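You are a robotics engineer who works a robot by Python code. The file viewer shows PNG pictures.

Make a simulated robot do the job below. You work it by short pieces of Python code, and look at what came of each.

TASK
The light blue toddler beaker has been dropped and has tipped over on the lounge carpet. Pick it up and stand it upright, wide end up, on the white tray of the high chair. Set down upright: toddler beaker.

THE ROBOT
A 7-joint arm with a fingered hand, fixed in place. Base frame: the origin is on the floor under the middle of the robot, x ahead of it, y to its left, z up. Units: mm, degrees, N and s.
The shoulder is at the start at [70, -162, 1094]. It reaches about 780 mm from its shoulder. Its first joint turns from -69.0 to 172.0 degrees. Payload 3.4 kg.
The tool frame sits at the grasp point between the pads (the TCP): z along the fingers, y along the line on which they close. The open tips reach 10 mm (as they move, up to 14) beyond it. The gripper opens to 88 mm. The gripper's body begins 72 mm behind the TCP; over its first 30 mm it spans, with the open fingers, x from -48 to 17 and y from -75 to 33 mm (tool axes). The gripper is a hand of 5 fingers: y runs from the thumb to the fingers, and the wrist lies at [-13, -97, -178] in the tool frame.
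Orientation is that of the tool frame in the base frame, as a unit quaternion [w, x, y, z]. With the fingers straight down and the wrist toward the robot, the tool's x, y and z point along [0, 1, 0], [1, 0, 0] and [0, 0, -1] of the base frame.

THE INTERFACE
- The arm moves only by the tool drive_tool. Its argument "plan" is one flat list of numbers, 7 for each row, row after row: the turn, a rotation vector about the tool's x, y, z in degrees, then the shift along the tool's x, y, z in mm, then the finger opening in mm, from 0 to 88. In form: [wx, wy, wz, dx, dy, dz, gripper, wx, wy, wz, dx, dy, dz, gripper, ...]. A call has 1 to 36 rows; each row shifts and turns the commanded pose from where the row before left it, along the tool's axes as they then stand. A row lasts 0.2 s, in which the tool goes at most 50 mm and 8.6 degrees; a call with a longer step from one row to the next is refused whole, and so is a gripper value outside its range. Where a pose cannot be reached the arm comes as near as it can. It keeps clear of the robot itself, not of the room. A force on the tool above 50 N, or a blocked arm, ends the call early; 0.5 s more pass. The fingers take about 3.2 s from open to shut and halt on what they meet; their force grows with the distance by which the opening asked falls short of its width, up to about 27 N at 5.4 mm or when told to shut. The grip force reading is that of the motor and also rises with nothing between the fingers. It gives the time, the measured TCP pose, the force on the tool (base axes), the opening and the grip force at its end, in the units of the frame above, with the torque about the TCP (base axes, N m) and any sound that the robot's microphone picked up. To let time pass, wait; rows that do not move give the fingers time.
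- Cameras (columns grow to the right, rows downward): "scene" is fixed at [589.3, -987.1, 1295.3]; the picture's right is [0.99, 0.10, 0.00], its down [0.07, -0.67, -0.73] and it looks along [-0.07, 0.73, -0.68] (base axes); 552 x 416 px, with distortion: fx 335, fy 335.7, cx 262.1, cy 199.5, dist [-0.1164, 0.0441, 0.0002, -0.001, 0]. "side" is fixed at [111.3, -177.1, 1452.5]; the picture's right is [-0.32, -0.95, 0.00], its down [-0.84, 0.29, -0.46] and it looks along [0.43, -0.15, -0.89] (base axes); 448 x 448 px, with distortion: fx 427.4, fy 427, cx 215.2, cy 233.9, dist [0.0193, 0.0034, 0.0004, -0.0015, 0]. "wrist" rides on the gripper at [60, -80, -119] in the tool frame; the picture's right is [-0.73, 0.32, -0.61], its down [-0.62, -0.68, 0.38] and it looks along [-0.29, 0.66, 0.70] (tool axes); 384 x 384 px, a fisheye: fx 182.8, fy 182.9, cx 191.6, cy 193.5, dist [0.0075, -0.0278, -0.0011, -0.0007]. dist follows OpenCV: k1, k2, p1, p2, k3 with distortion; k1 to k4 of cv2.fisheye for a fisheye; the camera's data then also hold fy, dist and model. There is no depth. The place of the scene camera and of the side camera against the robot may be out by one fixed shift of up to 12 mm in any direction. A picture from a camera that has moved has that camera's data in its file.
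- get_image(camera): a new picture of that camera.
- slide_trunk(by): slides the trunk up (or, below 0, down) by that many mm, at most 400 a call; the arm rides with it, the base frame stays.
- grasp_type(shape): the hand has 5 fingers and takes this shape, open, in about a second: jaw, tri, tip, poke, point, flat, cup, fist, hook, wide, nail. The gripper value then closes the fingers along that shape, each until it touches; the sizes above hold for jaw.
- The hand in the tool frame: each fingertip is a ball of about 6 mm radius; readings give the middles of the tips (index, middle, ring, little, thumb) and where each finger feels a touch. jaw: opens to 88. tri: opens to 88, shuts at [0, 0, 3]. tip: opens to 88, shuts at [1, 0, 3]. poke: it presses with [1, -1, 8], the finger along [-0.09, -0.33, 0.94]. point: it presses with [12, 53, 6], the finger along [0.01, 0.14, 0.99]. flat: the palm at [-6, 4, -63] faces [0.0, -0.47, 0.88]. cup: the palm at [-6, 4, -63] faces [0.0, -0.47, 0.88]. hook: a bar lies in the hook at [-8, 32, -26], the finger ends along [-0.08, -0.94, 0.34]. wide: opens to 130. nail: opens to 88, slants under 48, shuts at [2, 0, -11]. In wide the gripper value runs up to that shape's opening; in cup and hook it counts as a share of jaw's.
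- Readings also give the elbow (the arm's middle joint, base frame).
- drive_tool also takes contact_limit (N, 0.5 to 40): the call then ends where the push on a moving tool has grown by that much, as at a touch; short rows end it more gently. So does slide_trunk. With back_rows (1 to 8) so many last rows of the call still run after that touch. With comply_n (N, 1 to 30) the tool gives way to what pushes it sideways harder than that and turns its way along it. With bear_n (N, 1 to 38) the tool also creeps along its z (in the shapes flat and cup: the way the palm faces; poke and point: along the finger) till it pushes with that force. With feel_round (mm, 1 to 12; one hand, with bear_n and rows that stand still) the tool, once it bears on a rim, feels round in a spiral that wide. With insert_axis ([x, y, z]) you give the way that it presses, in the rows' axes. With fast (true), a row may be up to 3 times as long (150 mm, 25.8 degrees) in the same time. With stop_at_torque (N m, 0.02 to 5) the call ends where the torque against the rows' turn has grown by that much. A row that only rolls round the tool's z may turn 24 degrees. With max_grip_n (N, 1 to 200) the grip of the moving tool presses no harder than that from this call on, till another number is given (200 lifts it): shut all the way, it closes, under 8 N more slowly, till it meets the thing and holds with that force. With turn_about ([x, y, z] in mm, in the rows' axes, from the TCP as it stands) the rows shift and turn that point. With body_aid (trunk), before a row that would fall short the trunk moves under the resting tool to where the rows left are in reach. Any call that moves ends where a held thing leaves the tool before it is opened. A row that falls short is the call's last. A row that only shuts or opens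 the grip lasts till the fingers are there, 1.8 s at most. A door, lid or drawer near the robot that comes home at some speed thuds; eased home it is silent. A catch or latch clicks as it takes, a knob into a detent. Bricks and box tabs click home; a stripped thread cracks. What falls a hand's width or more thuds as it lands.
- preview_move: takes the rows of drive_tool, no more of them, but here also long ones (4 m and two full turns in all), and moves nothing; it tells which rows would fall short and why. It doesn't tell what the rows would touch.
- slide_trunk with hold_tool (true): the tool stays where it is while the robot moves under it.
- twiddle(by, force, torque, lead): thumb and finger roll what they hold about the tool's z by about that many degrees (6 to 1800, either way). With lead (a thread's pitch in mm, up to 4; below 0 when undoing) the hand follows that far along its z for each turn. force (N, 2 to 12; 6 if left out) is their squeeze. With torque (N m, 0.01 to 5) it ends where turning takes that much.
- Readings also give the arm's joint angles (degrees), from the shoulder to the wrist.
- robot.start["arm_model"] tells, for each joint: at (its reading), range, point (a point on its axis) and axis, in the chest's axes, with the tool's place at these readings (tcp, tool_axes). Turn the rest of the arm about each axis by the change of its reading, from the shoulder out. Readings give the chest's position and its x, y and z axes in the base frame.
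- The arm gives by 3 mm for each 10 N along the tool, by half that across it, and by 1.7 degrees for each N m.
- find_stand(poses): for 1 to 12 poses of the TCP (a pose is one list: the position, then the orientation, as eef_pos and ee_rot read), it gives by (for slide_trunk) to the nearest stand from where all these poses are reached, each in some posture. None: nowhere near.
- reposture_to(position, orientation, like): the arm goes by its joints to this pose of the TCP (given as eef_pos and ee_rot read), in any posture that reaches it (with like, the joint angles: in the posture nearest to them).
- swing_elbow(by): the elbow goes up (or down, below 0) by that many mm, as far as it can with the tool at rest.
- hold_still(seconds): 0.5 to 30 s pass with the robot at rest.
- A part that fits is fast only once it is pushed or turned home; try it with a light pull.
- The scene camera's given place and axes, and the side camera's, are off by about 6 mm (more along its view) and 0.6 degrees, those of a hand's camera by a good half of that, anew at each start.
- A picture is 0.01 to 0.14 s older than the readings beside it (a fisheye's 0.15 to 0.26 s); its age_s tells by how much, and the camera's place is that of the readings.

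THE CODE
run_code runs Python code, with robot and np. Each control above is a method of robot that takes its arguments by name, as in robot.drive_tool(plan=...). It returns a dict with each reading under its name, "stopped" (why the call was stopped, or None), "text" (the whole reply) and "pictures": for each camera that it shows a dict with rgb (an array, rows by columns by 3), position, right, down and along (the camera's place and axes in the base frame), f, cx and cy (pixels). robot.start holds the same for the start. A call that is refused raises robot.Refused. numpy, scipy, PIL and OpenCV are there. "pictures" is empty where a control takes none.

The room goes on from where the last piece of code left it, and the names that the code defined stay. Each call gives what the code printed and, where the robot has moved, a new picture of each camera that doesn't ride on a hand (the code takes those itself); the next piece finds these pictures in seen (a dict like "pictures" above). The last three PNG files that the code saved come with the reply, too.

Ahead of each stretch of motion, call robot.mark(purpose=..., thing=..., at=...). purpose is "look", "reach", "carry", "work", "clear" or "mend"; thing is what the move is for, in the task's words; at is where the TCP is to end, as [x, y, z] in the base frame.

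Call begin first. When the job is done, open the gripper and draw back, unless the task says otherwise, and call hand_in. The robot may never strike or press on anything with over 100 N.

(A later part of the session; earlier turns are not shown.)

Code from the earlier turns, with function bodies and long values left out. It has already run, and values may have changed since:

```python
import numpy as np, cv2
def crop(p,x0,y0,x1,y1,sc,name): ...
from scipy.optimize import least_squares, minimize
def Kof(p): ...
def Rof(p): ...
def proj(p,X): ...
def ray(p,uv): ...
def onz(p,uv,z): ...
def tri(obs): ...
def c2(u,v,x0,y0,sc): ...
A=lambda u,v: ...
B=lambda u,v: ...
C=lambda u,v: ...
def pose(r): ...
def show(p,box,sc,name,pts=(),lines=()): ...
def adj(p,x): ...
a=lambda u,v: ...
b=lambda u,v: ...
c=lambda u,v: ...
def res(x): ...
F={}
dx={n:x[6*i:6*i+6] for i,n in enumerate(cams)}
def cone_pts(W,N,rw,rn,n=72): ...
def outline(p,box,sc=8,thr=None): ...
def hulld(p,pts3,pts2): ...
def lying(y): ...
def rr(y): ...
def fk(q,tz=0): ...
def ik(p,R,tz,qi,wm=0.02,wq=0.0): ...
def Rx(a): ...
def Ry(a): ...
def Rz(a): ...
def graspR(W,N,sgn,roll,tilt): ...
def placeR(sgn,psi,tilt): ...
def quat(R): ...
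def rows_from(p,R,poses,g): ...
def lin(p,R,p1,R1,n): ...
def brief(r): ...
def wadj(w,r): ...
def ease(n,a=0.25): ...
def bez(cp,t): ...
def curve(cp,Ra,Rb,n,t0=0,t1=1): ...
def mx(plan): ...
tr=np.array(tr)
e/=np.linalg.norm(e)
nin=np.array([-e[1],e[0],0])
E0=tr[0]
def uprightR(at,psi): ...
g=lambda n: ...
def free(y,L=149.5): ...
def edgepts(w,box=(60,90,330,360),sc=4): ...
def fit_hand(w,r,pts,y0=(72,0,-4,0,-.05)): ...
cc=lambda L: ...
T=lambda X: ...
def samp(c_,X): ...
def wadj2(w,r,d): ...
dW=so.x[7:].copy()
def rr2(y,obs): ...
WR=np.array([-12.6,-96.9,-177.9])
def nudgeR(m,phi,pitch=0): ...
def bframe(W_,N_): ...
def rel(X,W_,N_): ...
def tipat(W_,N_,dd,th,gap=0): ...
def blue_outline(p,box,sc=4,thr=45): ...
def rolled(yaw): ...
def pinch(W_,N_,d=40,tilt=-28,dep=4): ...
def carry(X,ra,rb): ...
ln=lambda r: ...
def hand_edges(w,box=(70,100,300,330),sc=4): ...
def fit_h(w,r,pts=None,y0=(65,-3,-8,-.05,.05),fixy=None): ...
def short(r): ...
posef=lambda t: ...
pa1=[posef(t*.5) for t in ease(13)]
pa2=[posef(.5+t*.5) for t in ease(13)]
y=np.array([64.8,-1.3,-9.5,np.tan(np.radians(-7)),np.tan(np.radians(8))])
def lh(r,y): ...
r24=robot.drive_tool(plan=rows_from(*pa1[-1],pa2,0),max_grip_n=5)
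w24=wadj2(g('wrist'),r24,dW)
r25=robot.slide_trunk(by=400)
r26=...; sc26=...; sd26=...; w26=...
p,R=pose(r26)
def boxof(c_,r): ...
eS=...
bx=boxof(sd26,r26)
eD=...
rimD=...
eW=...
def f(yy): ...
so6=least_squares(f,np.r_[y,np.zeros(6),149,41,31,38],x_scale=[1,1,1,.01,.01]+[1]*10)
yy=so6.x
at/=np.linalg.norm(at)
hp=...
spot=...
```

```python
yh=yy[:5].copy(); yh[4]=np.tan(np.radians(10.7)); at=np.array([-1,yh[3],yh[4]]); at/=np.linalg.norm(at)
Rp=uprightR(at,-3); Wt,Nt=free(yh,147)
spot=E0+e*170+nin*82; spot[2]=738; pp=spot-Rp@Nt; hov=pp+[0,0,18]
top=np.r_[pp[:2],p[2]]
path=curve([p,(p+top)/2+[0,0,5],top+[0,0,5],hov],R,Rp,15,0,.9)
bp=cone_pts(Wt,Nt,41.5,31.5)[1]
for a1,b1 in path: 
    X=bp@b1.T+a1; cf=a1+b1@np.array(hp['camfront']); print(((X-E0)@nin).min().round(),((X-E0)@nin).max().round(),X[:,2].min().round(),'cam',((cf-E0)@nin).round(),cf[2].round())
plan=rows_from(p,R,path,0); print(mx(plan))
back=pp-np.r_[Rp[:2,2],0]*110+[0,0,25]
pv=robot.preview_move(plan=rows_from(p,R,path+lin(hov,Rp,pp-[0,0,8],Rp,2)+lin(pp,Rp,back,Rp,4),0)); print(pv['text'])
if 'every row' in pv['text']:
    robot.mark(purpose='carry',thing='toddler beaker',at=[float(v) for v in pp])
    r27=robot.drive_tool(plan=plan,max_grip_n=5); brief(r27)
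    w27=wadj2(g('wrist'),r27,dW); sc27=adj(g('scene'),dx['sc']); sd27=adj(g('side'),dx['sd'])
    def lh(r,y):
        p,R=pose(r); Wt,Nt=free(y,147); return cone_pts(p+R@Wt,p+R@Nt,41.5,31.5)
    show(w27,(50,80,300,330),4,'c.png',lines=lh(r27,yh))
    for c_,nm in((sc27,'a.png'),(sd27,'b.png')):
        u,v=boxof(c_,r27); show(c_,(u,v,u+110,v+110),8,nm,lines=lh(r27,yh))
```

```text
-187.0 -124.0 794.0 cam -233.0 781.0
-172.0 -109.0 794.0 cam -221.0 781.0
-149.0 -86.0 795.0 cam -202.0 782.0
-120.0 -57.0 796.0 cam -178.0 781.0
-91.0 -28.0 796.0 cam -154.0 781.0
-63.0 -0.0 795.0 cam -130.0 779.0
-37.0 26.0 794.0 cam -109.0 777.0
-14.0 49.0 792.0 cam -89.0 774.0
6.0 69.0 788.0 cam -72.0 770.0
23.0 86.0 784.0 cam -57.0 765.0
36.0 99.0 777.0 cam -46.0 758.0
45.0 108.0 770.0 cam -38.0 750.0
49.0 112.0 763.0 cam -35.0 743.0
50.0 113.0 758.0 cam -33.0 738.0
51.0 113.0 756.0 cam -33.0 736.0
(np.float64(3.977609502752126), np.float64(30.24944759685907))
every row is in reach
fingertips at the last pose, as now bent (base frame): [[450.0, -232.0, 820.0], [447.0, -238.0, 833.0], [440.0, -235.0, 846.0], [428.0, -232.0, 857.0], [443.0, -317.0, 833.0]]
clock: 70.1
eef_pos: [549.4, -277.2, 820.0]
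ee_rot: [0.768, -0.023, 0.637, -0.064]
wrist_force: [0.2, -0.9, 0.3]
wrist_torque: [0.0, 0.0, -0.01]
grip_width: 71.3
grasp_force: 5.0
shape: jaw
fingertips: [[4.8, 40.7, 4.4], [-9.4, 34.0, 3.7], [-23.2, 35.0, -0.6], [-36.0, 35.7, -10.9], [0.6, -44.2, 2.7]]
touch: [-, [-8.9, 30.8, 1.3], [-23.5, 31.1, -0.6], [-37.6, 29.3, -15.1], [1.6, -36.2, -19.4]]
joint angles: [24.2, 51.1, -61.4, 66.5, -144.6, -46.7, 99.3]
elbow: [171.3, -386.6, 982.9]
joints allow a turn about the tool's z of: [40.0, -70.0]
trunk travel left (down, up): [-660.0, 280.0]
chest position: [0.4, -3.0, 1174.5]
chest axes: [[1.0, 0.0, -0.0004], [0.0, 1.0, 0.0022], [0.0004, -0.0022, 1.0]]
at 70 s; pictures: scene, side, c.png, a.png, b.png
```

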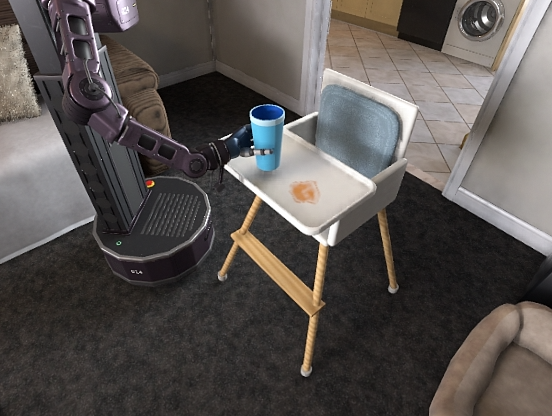

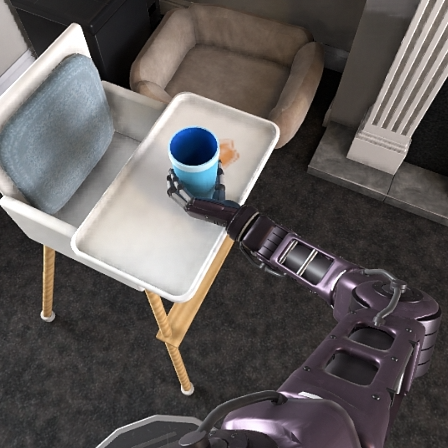

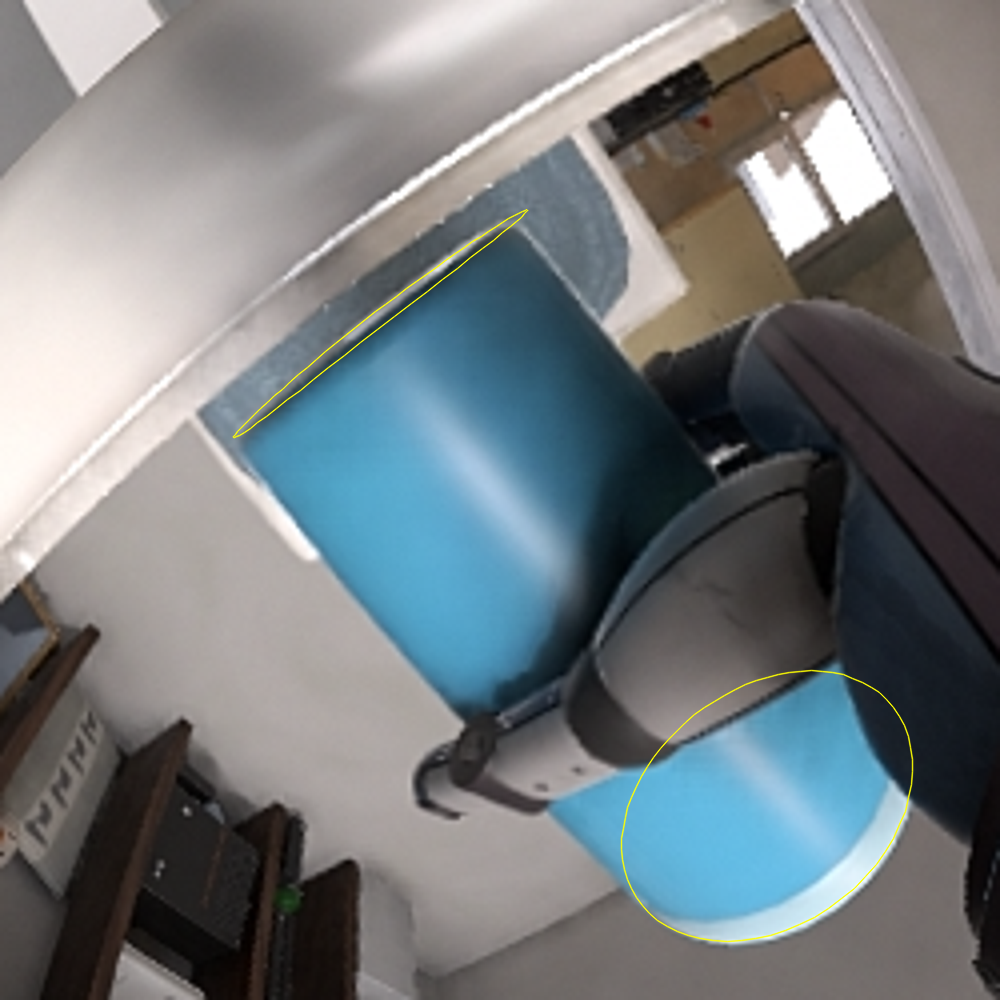

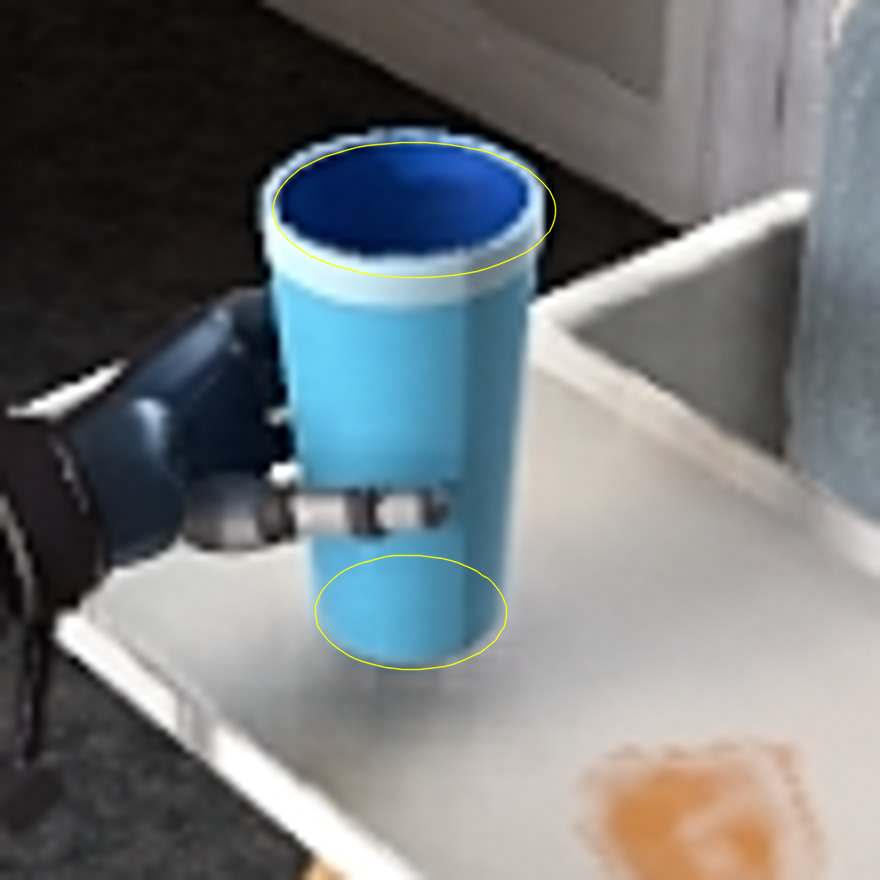

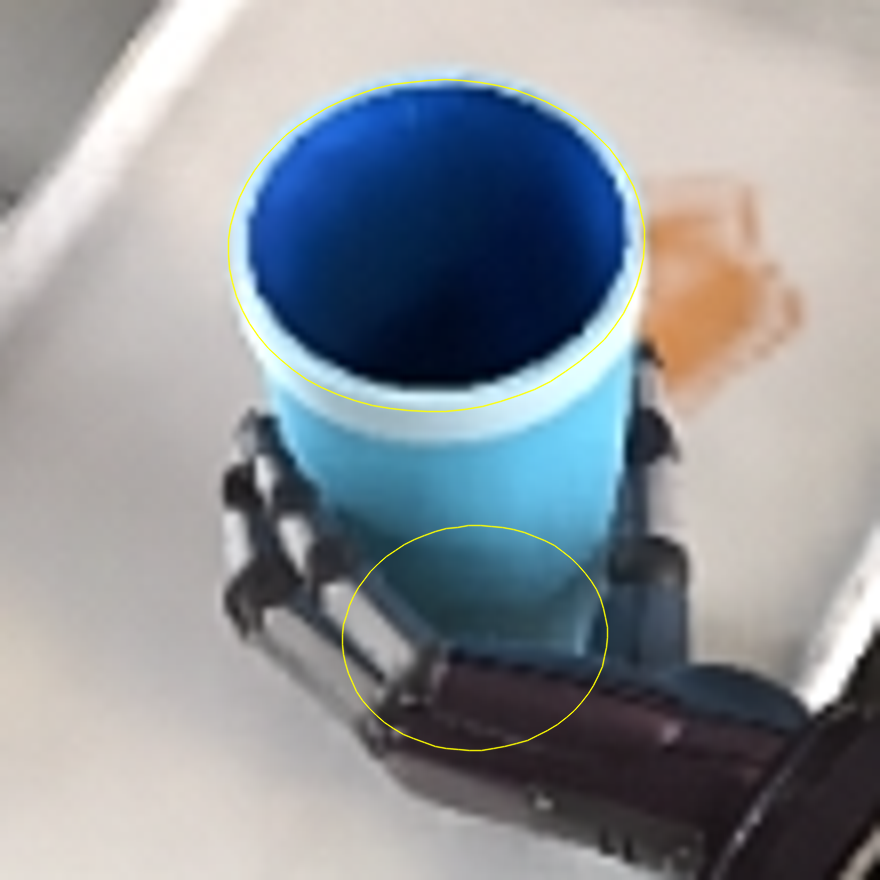

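```python
robot.mark(purpose='carry',thing='toddler beaker',at=[float(v) for v in pp])
steps=np.cumsum([4,4,4,2,2,2,2,2,2,2,2])
r28=robot.drive_tool(plan=rows_from(hov,Rp,[(hov-[0,0,d_],Rp) for d_ in steps],0),max_grip_n=5,contact_limit=1.5); brief(r28)
r29=robot.hold_still(seconds=0.5); short(r29)
w29=wadj2(g('wrist'),r29,dW); sc29=adj(g('scene'),dx['sc']); sd29=adj(g('side'),dx['sd'])
show(w29,(50,80,300,330),4,'c.png',lines=lh(r29,yh))
u,v=boxof(sc29,r27); show(sc29,(u-15,v,u+105,v+120),7,'a.png',lines=lh(r29,yh))
u,v=boxof(sd29,r27); show(sd29,(u,v,u+110,v+110),8,'b.png',lines=lh(r29,yh))
```

```text
clock: 72.9
eef_pos: [551.4, -276.7, 796.1]
ee_rot: [0.769, -0.024, 0.636, -0.062]
wrist_force: [-1.1, -0.2, -0.5]
wrist_torque: [0.01, -0.01, -0.01]
grip_width: 71.6
grasp_force: 4.5
shape: jaw
fingertips: [[5.5, 42.5, 4.3], [-9.4, 34.0, 3.7], [-23.2, 35.0, -0.6], [-34.7, 35.2, -10.4], [0.6, -44.2, 2.7]]
touch: [[6.8, 33.0, -22.8], [-8.4, 30.2, 0.7], [-22.6, 31.0, 0.9], -, [0.9, -34.4, -20.5]]
joint angles: [26.6, 47.0, -66.7, 57.4, -143.5, -52.4, 99.6]
elbow: [183.5, -370.4, 974.2]
joints allow a turn about the tool's z of: [20.0, -80.0]
trunk travel left (down, up): [-660.0, 280.0]
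chest position: [0.5, -2.2, 1172.7]
chest axes: [[1.0, 0.0, -0.0005], [0.0, 1.0, 0.0021], [0.0005, -0.0021, 1.0]]
stopped in row 11: the force on the tool changed by as much as was asked; the commanded pose now lies on the row's line, as far along as the tool got
{'clock': 73.4, 'stopped': None, 'eef_pos': [551.4, -276.7, 796.2], 'mean force': [-0.13, -0.18, -0.78], 'grip_width': 71.2, 'grasp_force': 5.2, 'fingertips': [[5.5, 42.5, 4.3], [-9.4, 34.0, 3.7], [-23.2, 35.0, -0.6], [-34.7, 35.2, -10.4], [2.0, -44.7, 3.1]], 'touch': [[7.8, 33.2, -22.2], [-9.0, 29.0, 0.8], [-23.2, 31.2, -0.1], None, [1.6, -34.7, -20.1]]}
at 73 s; pictures: scene, side, c.png, a.png, b.png
```

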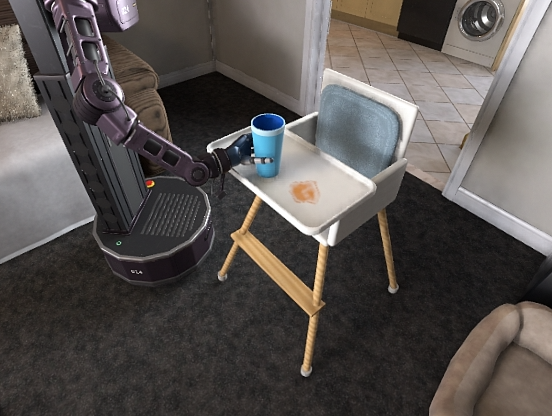

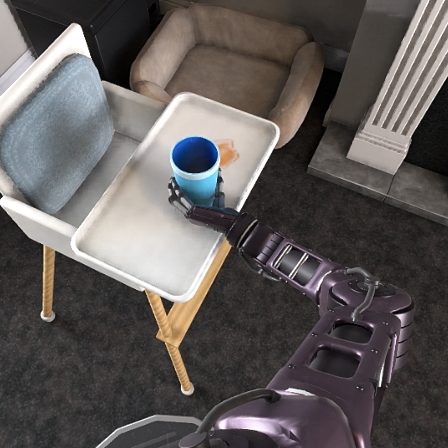

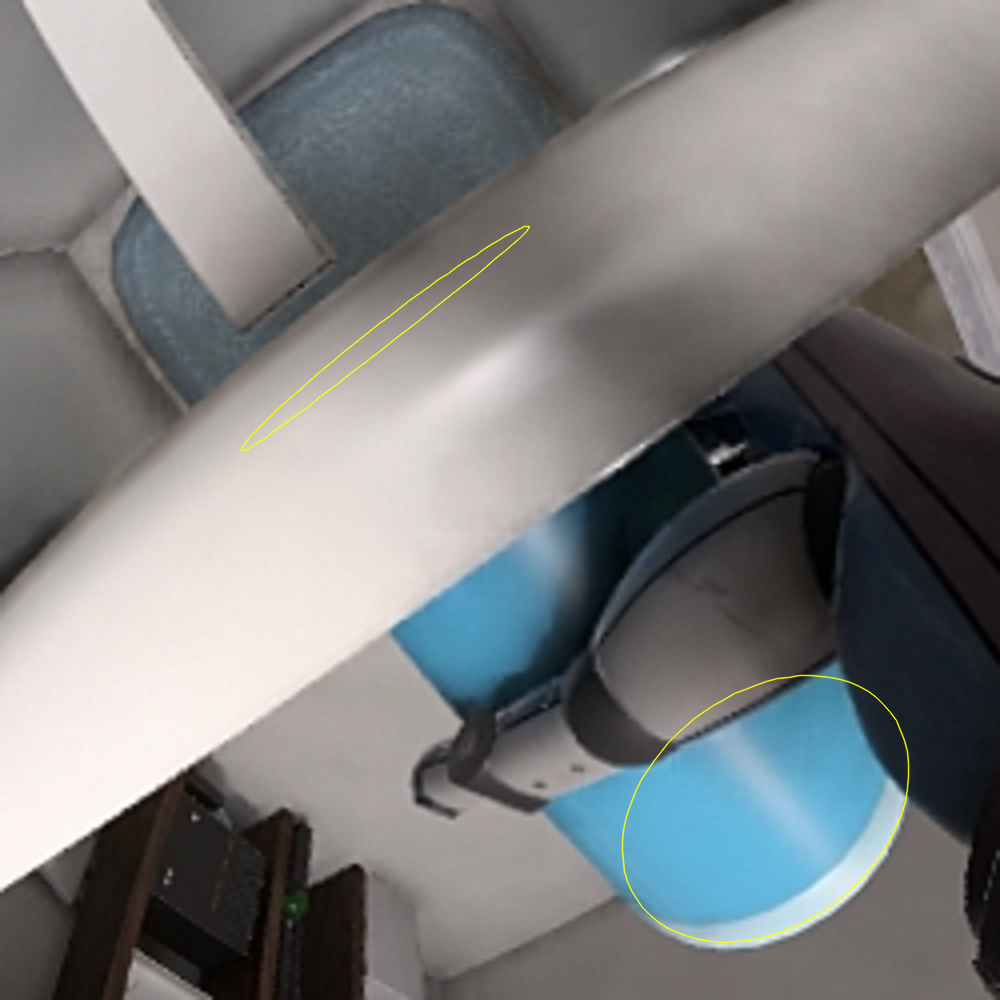

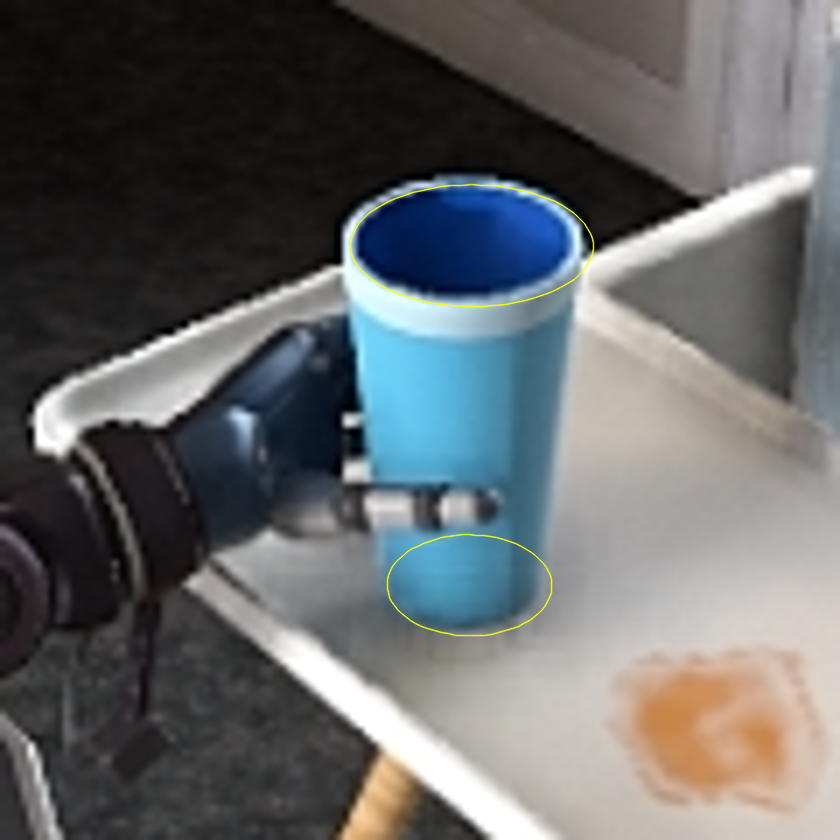

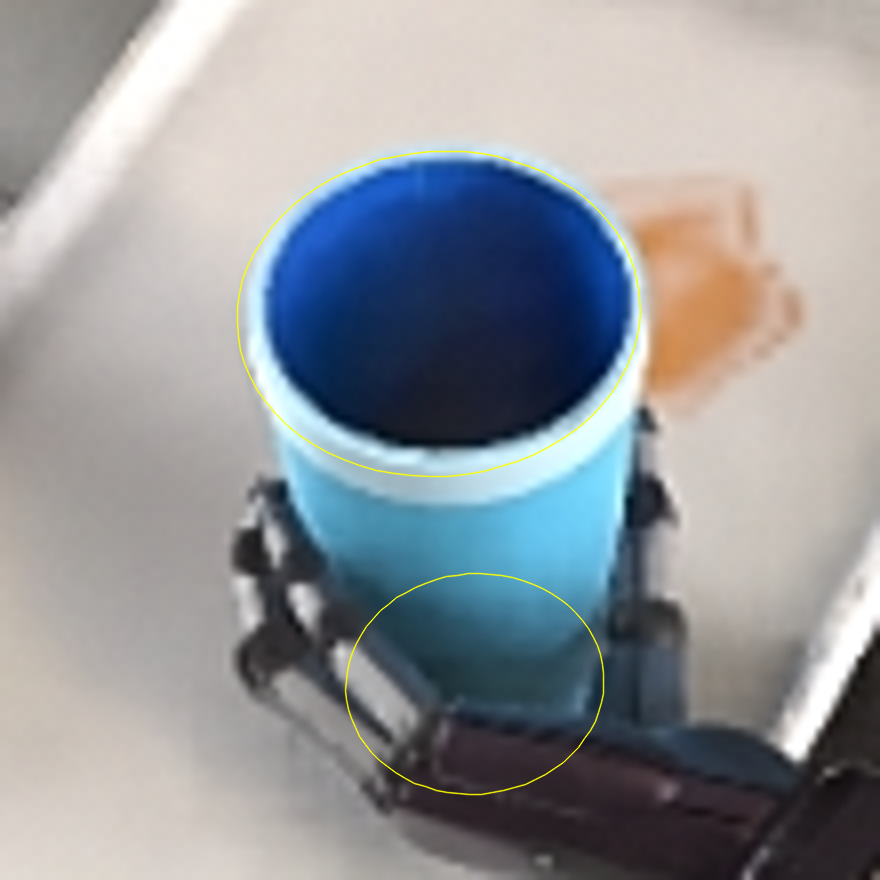

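```python
p,R=pose(r29)
robot.mark(purpose='carry',thing='toddler beaker',at=[float(v) for v in p-[0,0,1.5]])
r30=robot.drive_tool(plan=rows_from(p,R,[(p-[0,0,1.5],R)]*5,0),max_grip_n=5); brief(r30)
w30=wadj2(g('wrist'),r30,dW); show(w30,(50,80,300,330),4,'c.png',lines=lh(r30,yh))
```

```text
clock: 74.5
eef_pos: [551.5, -277.6, 794.4]
ee_rot: [0.769, -0.024, 0.636, -0.062]
wrist_force: [-0.3, 0.7, 1.9]
mean force: [-0.27, 0.13, 1.06]
wrist_torque: [-0.02, 0.04, -0.05]
grip_width: 72.4
grasp_force: 5.6
shape: jaw
fingertips: [[5.5, 42.5, 4.3], [-9.4, 34.0, 3.7], [-23.2, 35.0, -0.6], [-34.7, 35.2, -10.4], [0.3, -45.4, 3.2]]
touch: [[7.8, 33.1, -22.1], [-9.1, 31.3, 2.3], [-22.9, 30.1, 0.2], [-35.5, 29.7, -14.8], [1.9, -35.6, -20.0]]
joint angles: [26.7, 46.7, -66.8, 56.7, -143.6, -52.8, 99.8]
elbow: [182.6, -370.5, 972.6]
joints allow a turn about the tool's z of: [20.0, -80.0]
trunk travel left (down, up): [-660.0, 280.0]
chest position: [0.2, -1.9, 1172.7]
chest axes: [[1.0, 0.0, -0.0001], [0.0, 1.0, 0.0019], [0.0001, -0.0019, 1.0]]
at 75 s; pictures: scene, side, c.png
```

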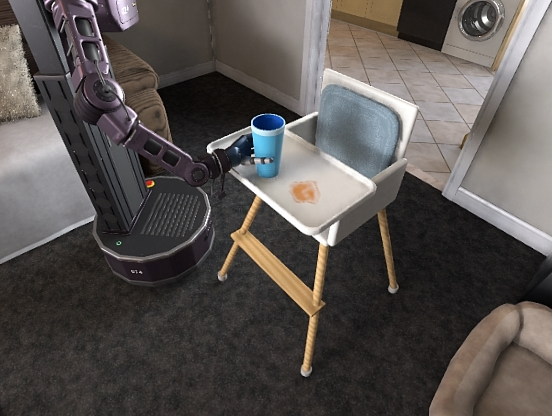

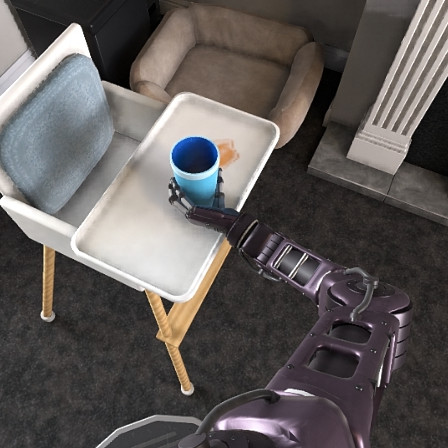

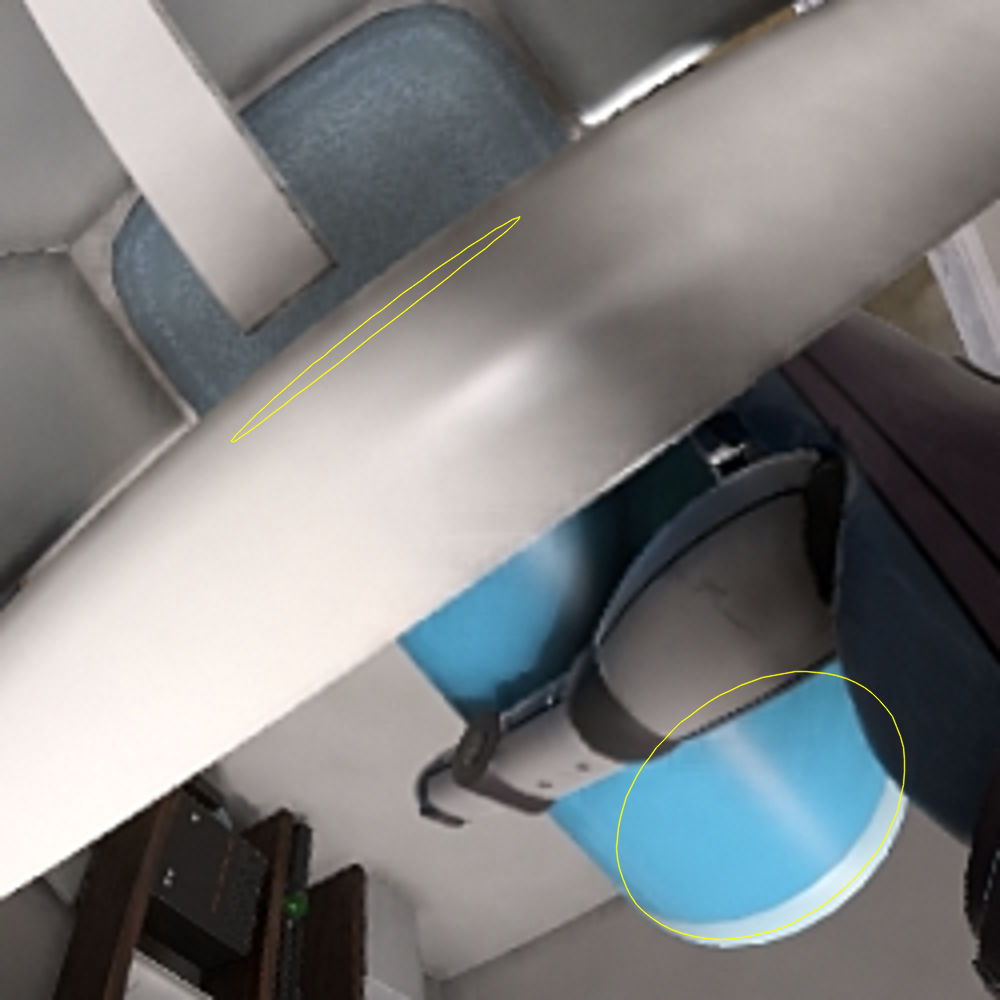

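```python
p,R=pose(r30); hz=np.r_[R[:2,2],0]; hz/=np.linalg.norm(hz)
back=p-hz*150+[0,-10,25]
plan=rows_from(p,R,curve([p,p-hz*70,back],R,R,10),88)
pv=robot.preview_move(plan=plan); print(pv['text'])
robot.mark(purpose='clear',thing='toddler beaker',at=[float(v) for v in back])
r31=robot.drive_tool(plan=[0,0,0,0,0,0,88]); short(r31)
if 'every row' in pv['text'] and r31['grasp_force']<1:
    r32=robot.drive_tool(plan=plan); brief(r32)
    w32=wadj2(g('wrist'),r32,dW); sc32=adj(g('scene'),dx['sc']); sd32=adj(g('side'),dx['sd'])
    b0=np.r_[(p+R@Nt)[:2],735]; L_=cone_pts(b0+[0,0,148],b0,41.5,31.5)
    show(w32,(0,0,384,384),2,'c.png'); show(sc32,(195,85,385,245),5,'a.png',lines=L_); show(sd32,(60,80,290,310),4,'b.png',lines=L_)
```

```text
every row is in reach
fingertips at the last pose, as now bent (base frame): [[408.0, -240.0, 810.0], [405.0, -246.0, 825.0], [399.0, -243.0, 837.0], [386.0, -241.0, 847.0], [401.0, -326.0, 825.0]]
{'clock': 76.1, 'stopped': None, 'eef_pos': [551.6, -277.8, 794.0], 'mean force': [0.05, 0.08, 0.36], 'grip_width': 83.2, 'grasp_force': 0.1, 'fingertips': [[5.4, 49.8, 2.6], [-9.6, 49.9, 2.9], [-23.3, 49.6, 0.2], [-35.9, 47.8, -15.8], [0.4, -50.3, 1.3]], 'touch': None}
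clock: 79.2
eef_pos: [400.3, -280.2, 819.2]
ee_rot: [0.769, -0.024, 0.636, -0.062]
wrist_force: [-0.6, -1.0, -0.6]
wrist_torque: [-0.03, -0.01, -0.03]
grip_width: 83.2
grasp_force: 0.1
shape: jaw
fingertips: [[5.4, 49.8, 2.6], [-9.6, 49.9, 2.9], [-23.3, 49.6, 0.2], [-35.9, 47.8, -15.8], [0.4, -50.3, 1.3]]
joint angles: [1.2, 66.2, -61.1, 90.6, -129.8, -56.4, 76.6]
elbow: [87.2, -432.6, 1031.3]
joints allow a turn about the tool's z of: [50.0, -40.0]
trunk travel left (down, up): [-660.0, 280.0]
chest position: [-0.4, -3.0, 1174.3]
chest axes: [[1.0, 0.0, 0.0002], [0.0, 1.0, 0.0023], [-0.0002, -0.0023, 1.0]]
at 79 s; pictures: scene, side, c.png, a.png, b.png
```

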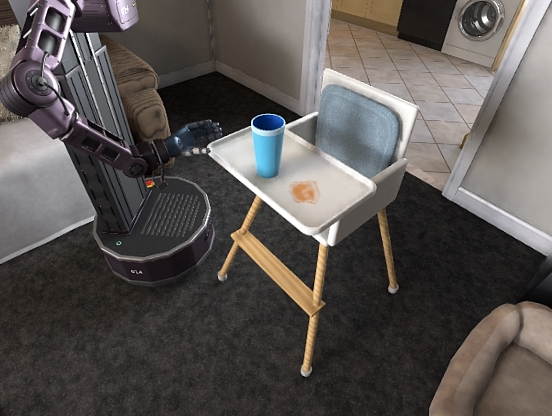

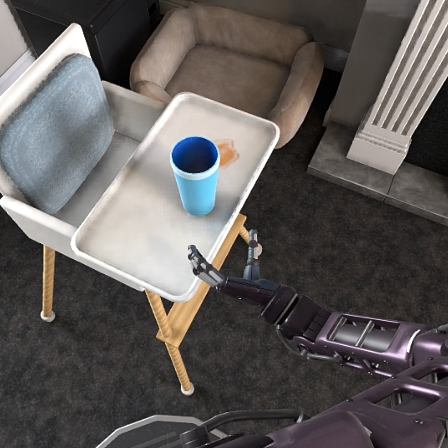

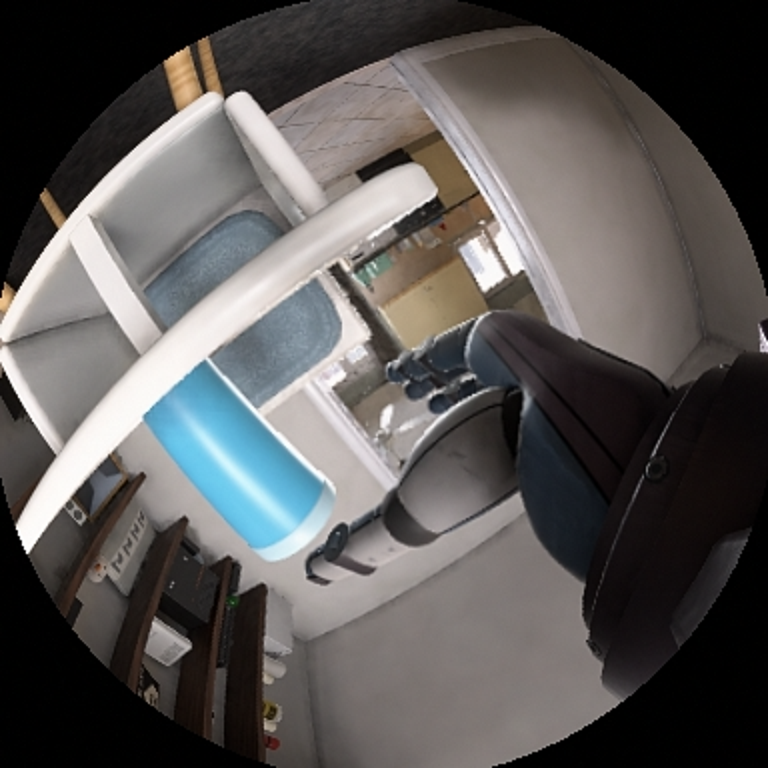

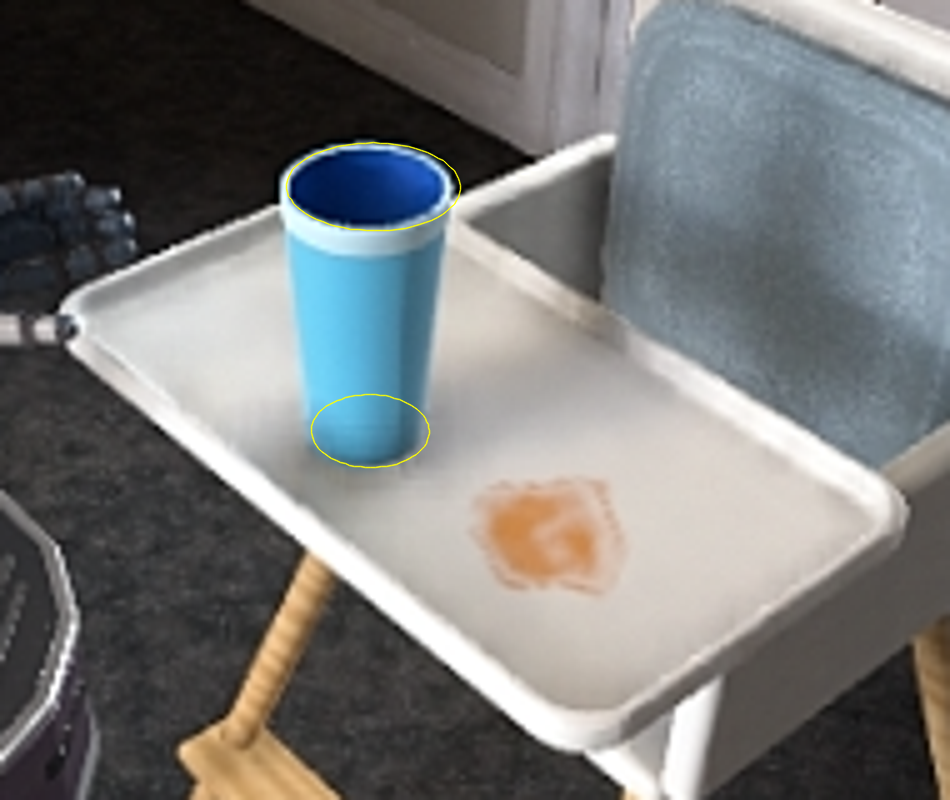

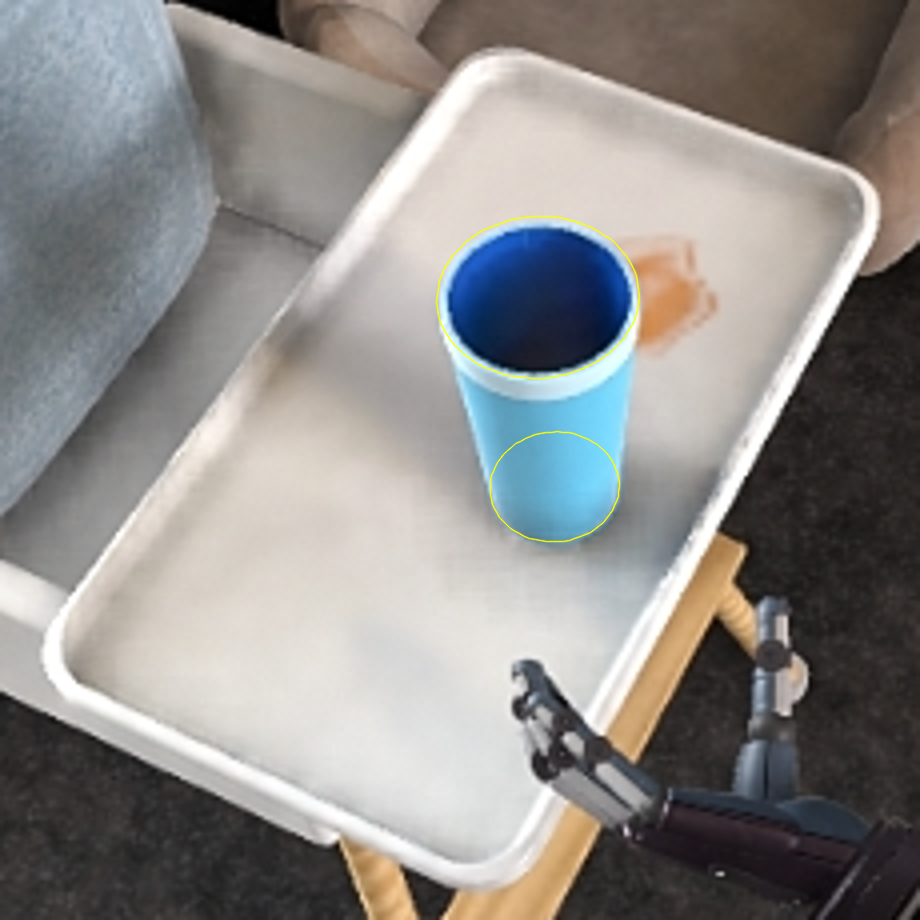

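Request:
hand_in()

```text
Handed in.
```

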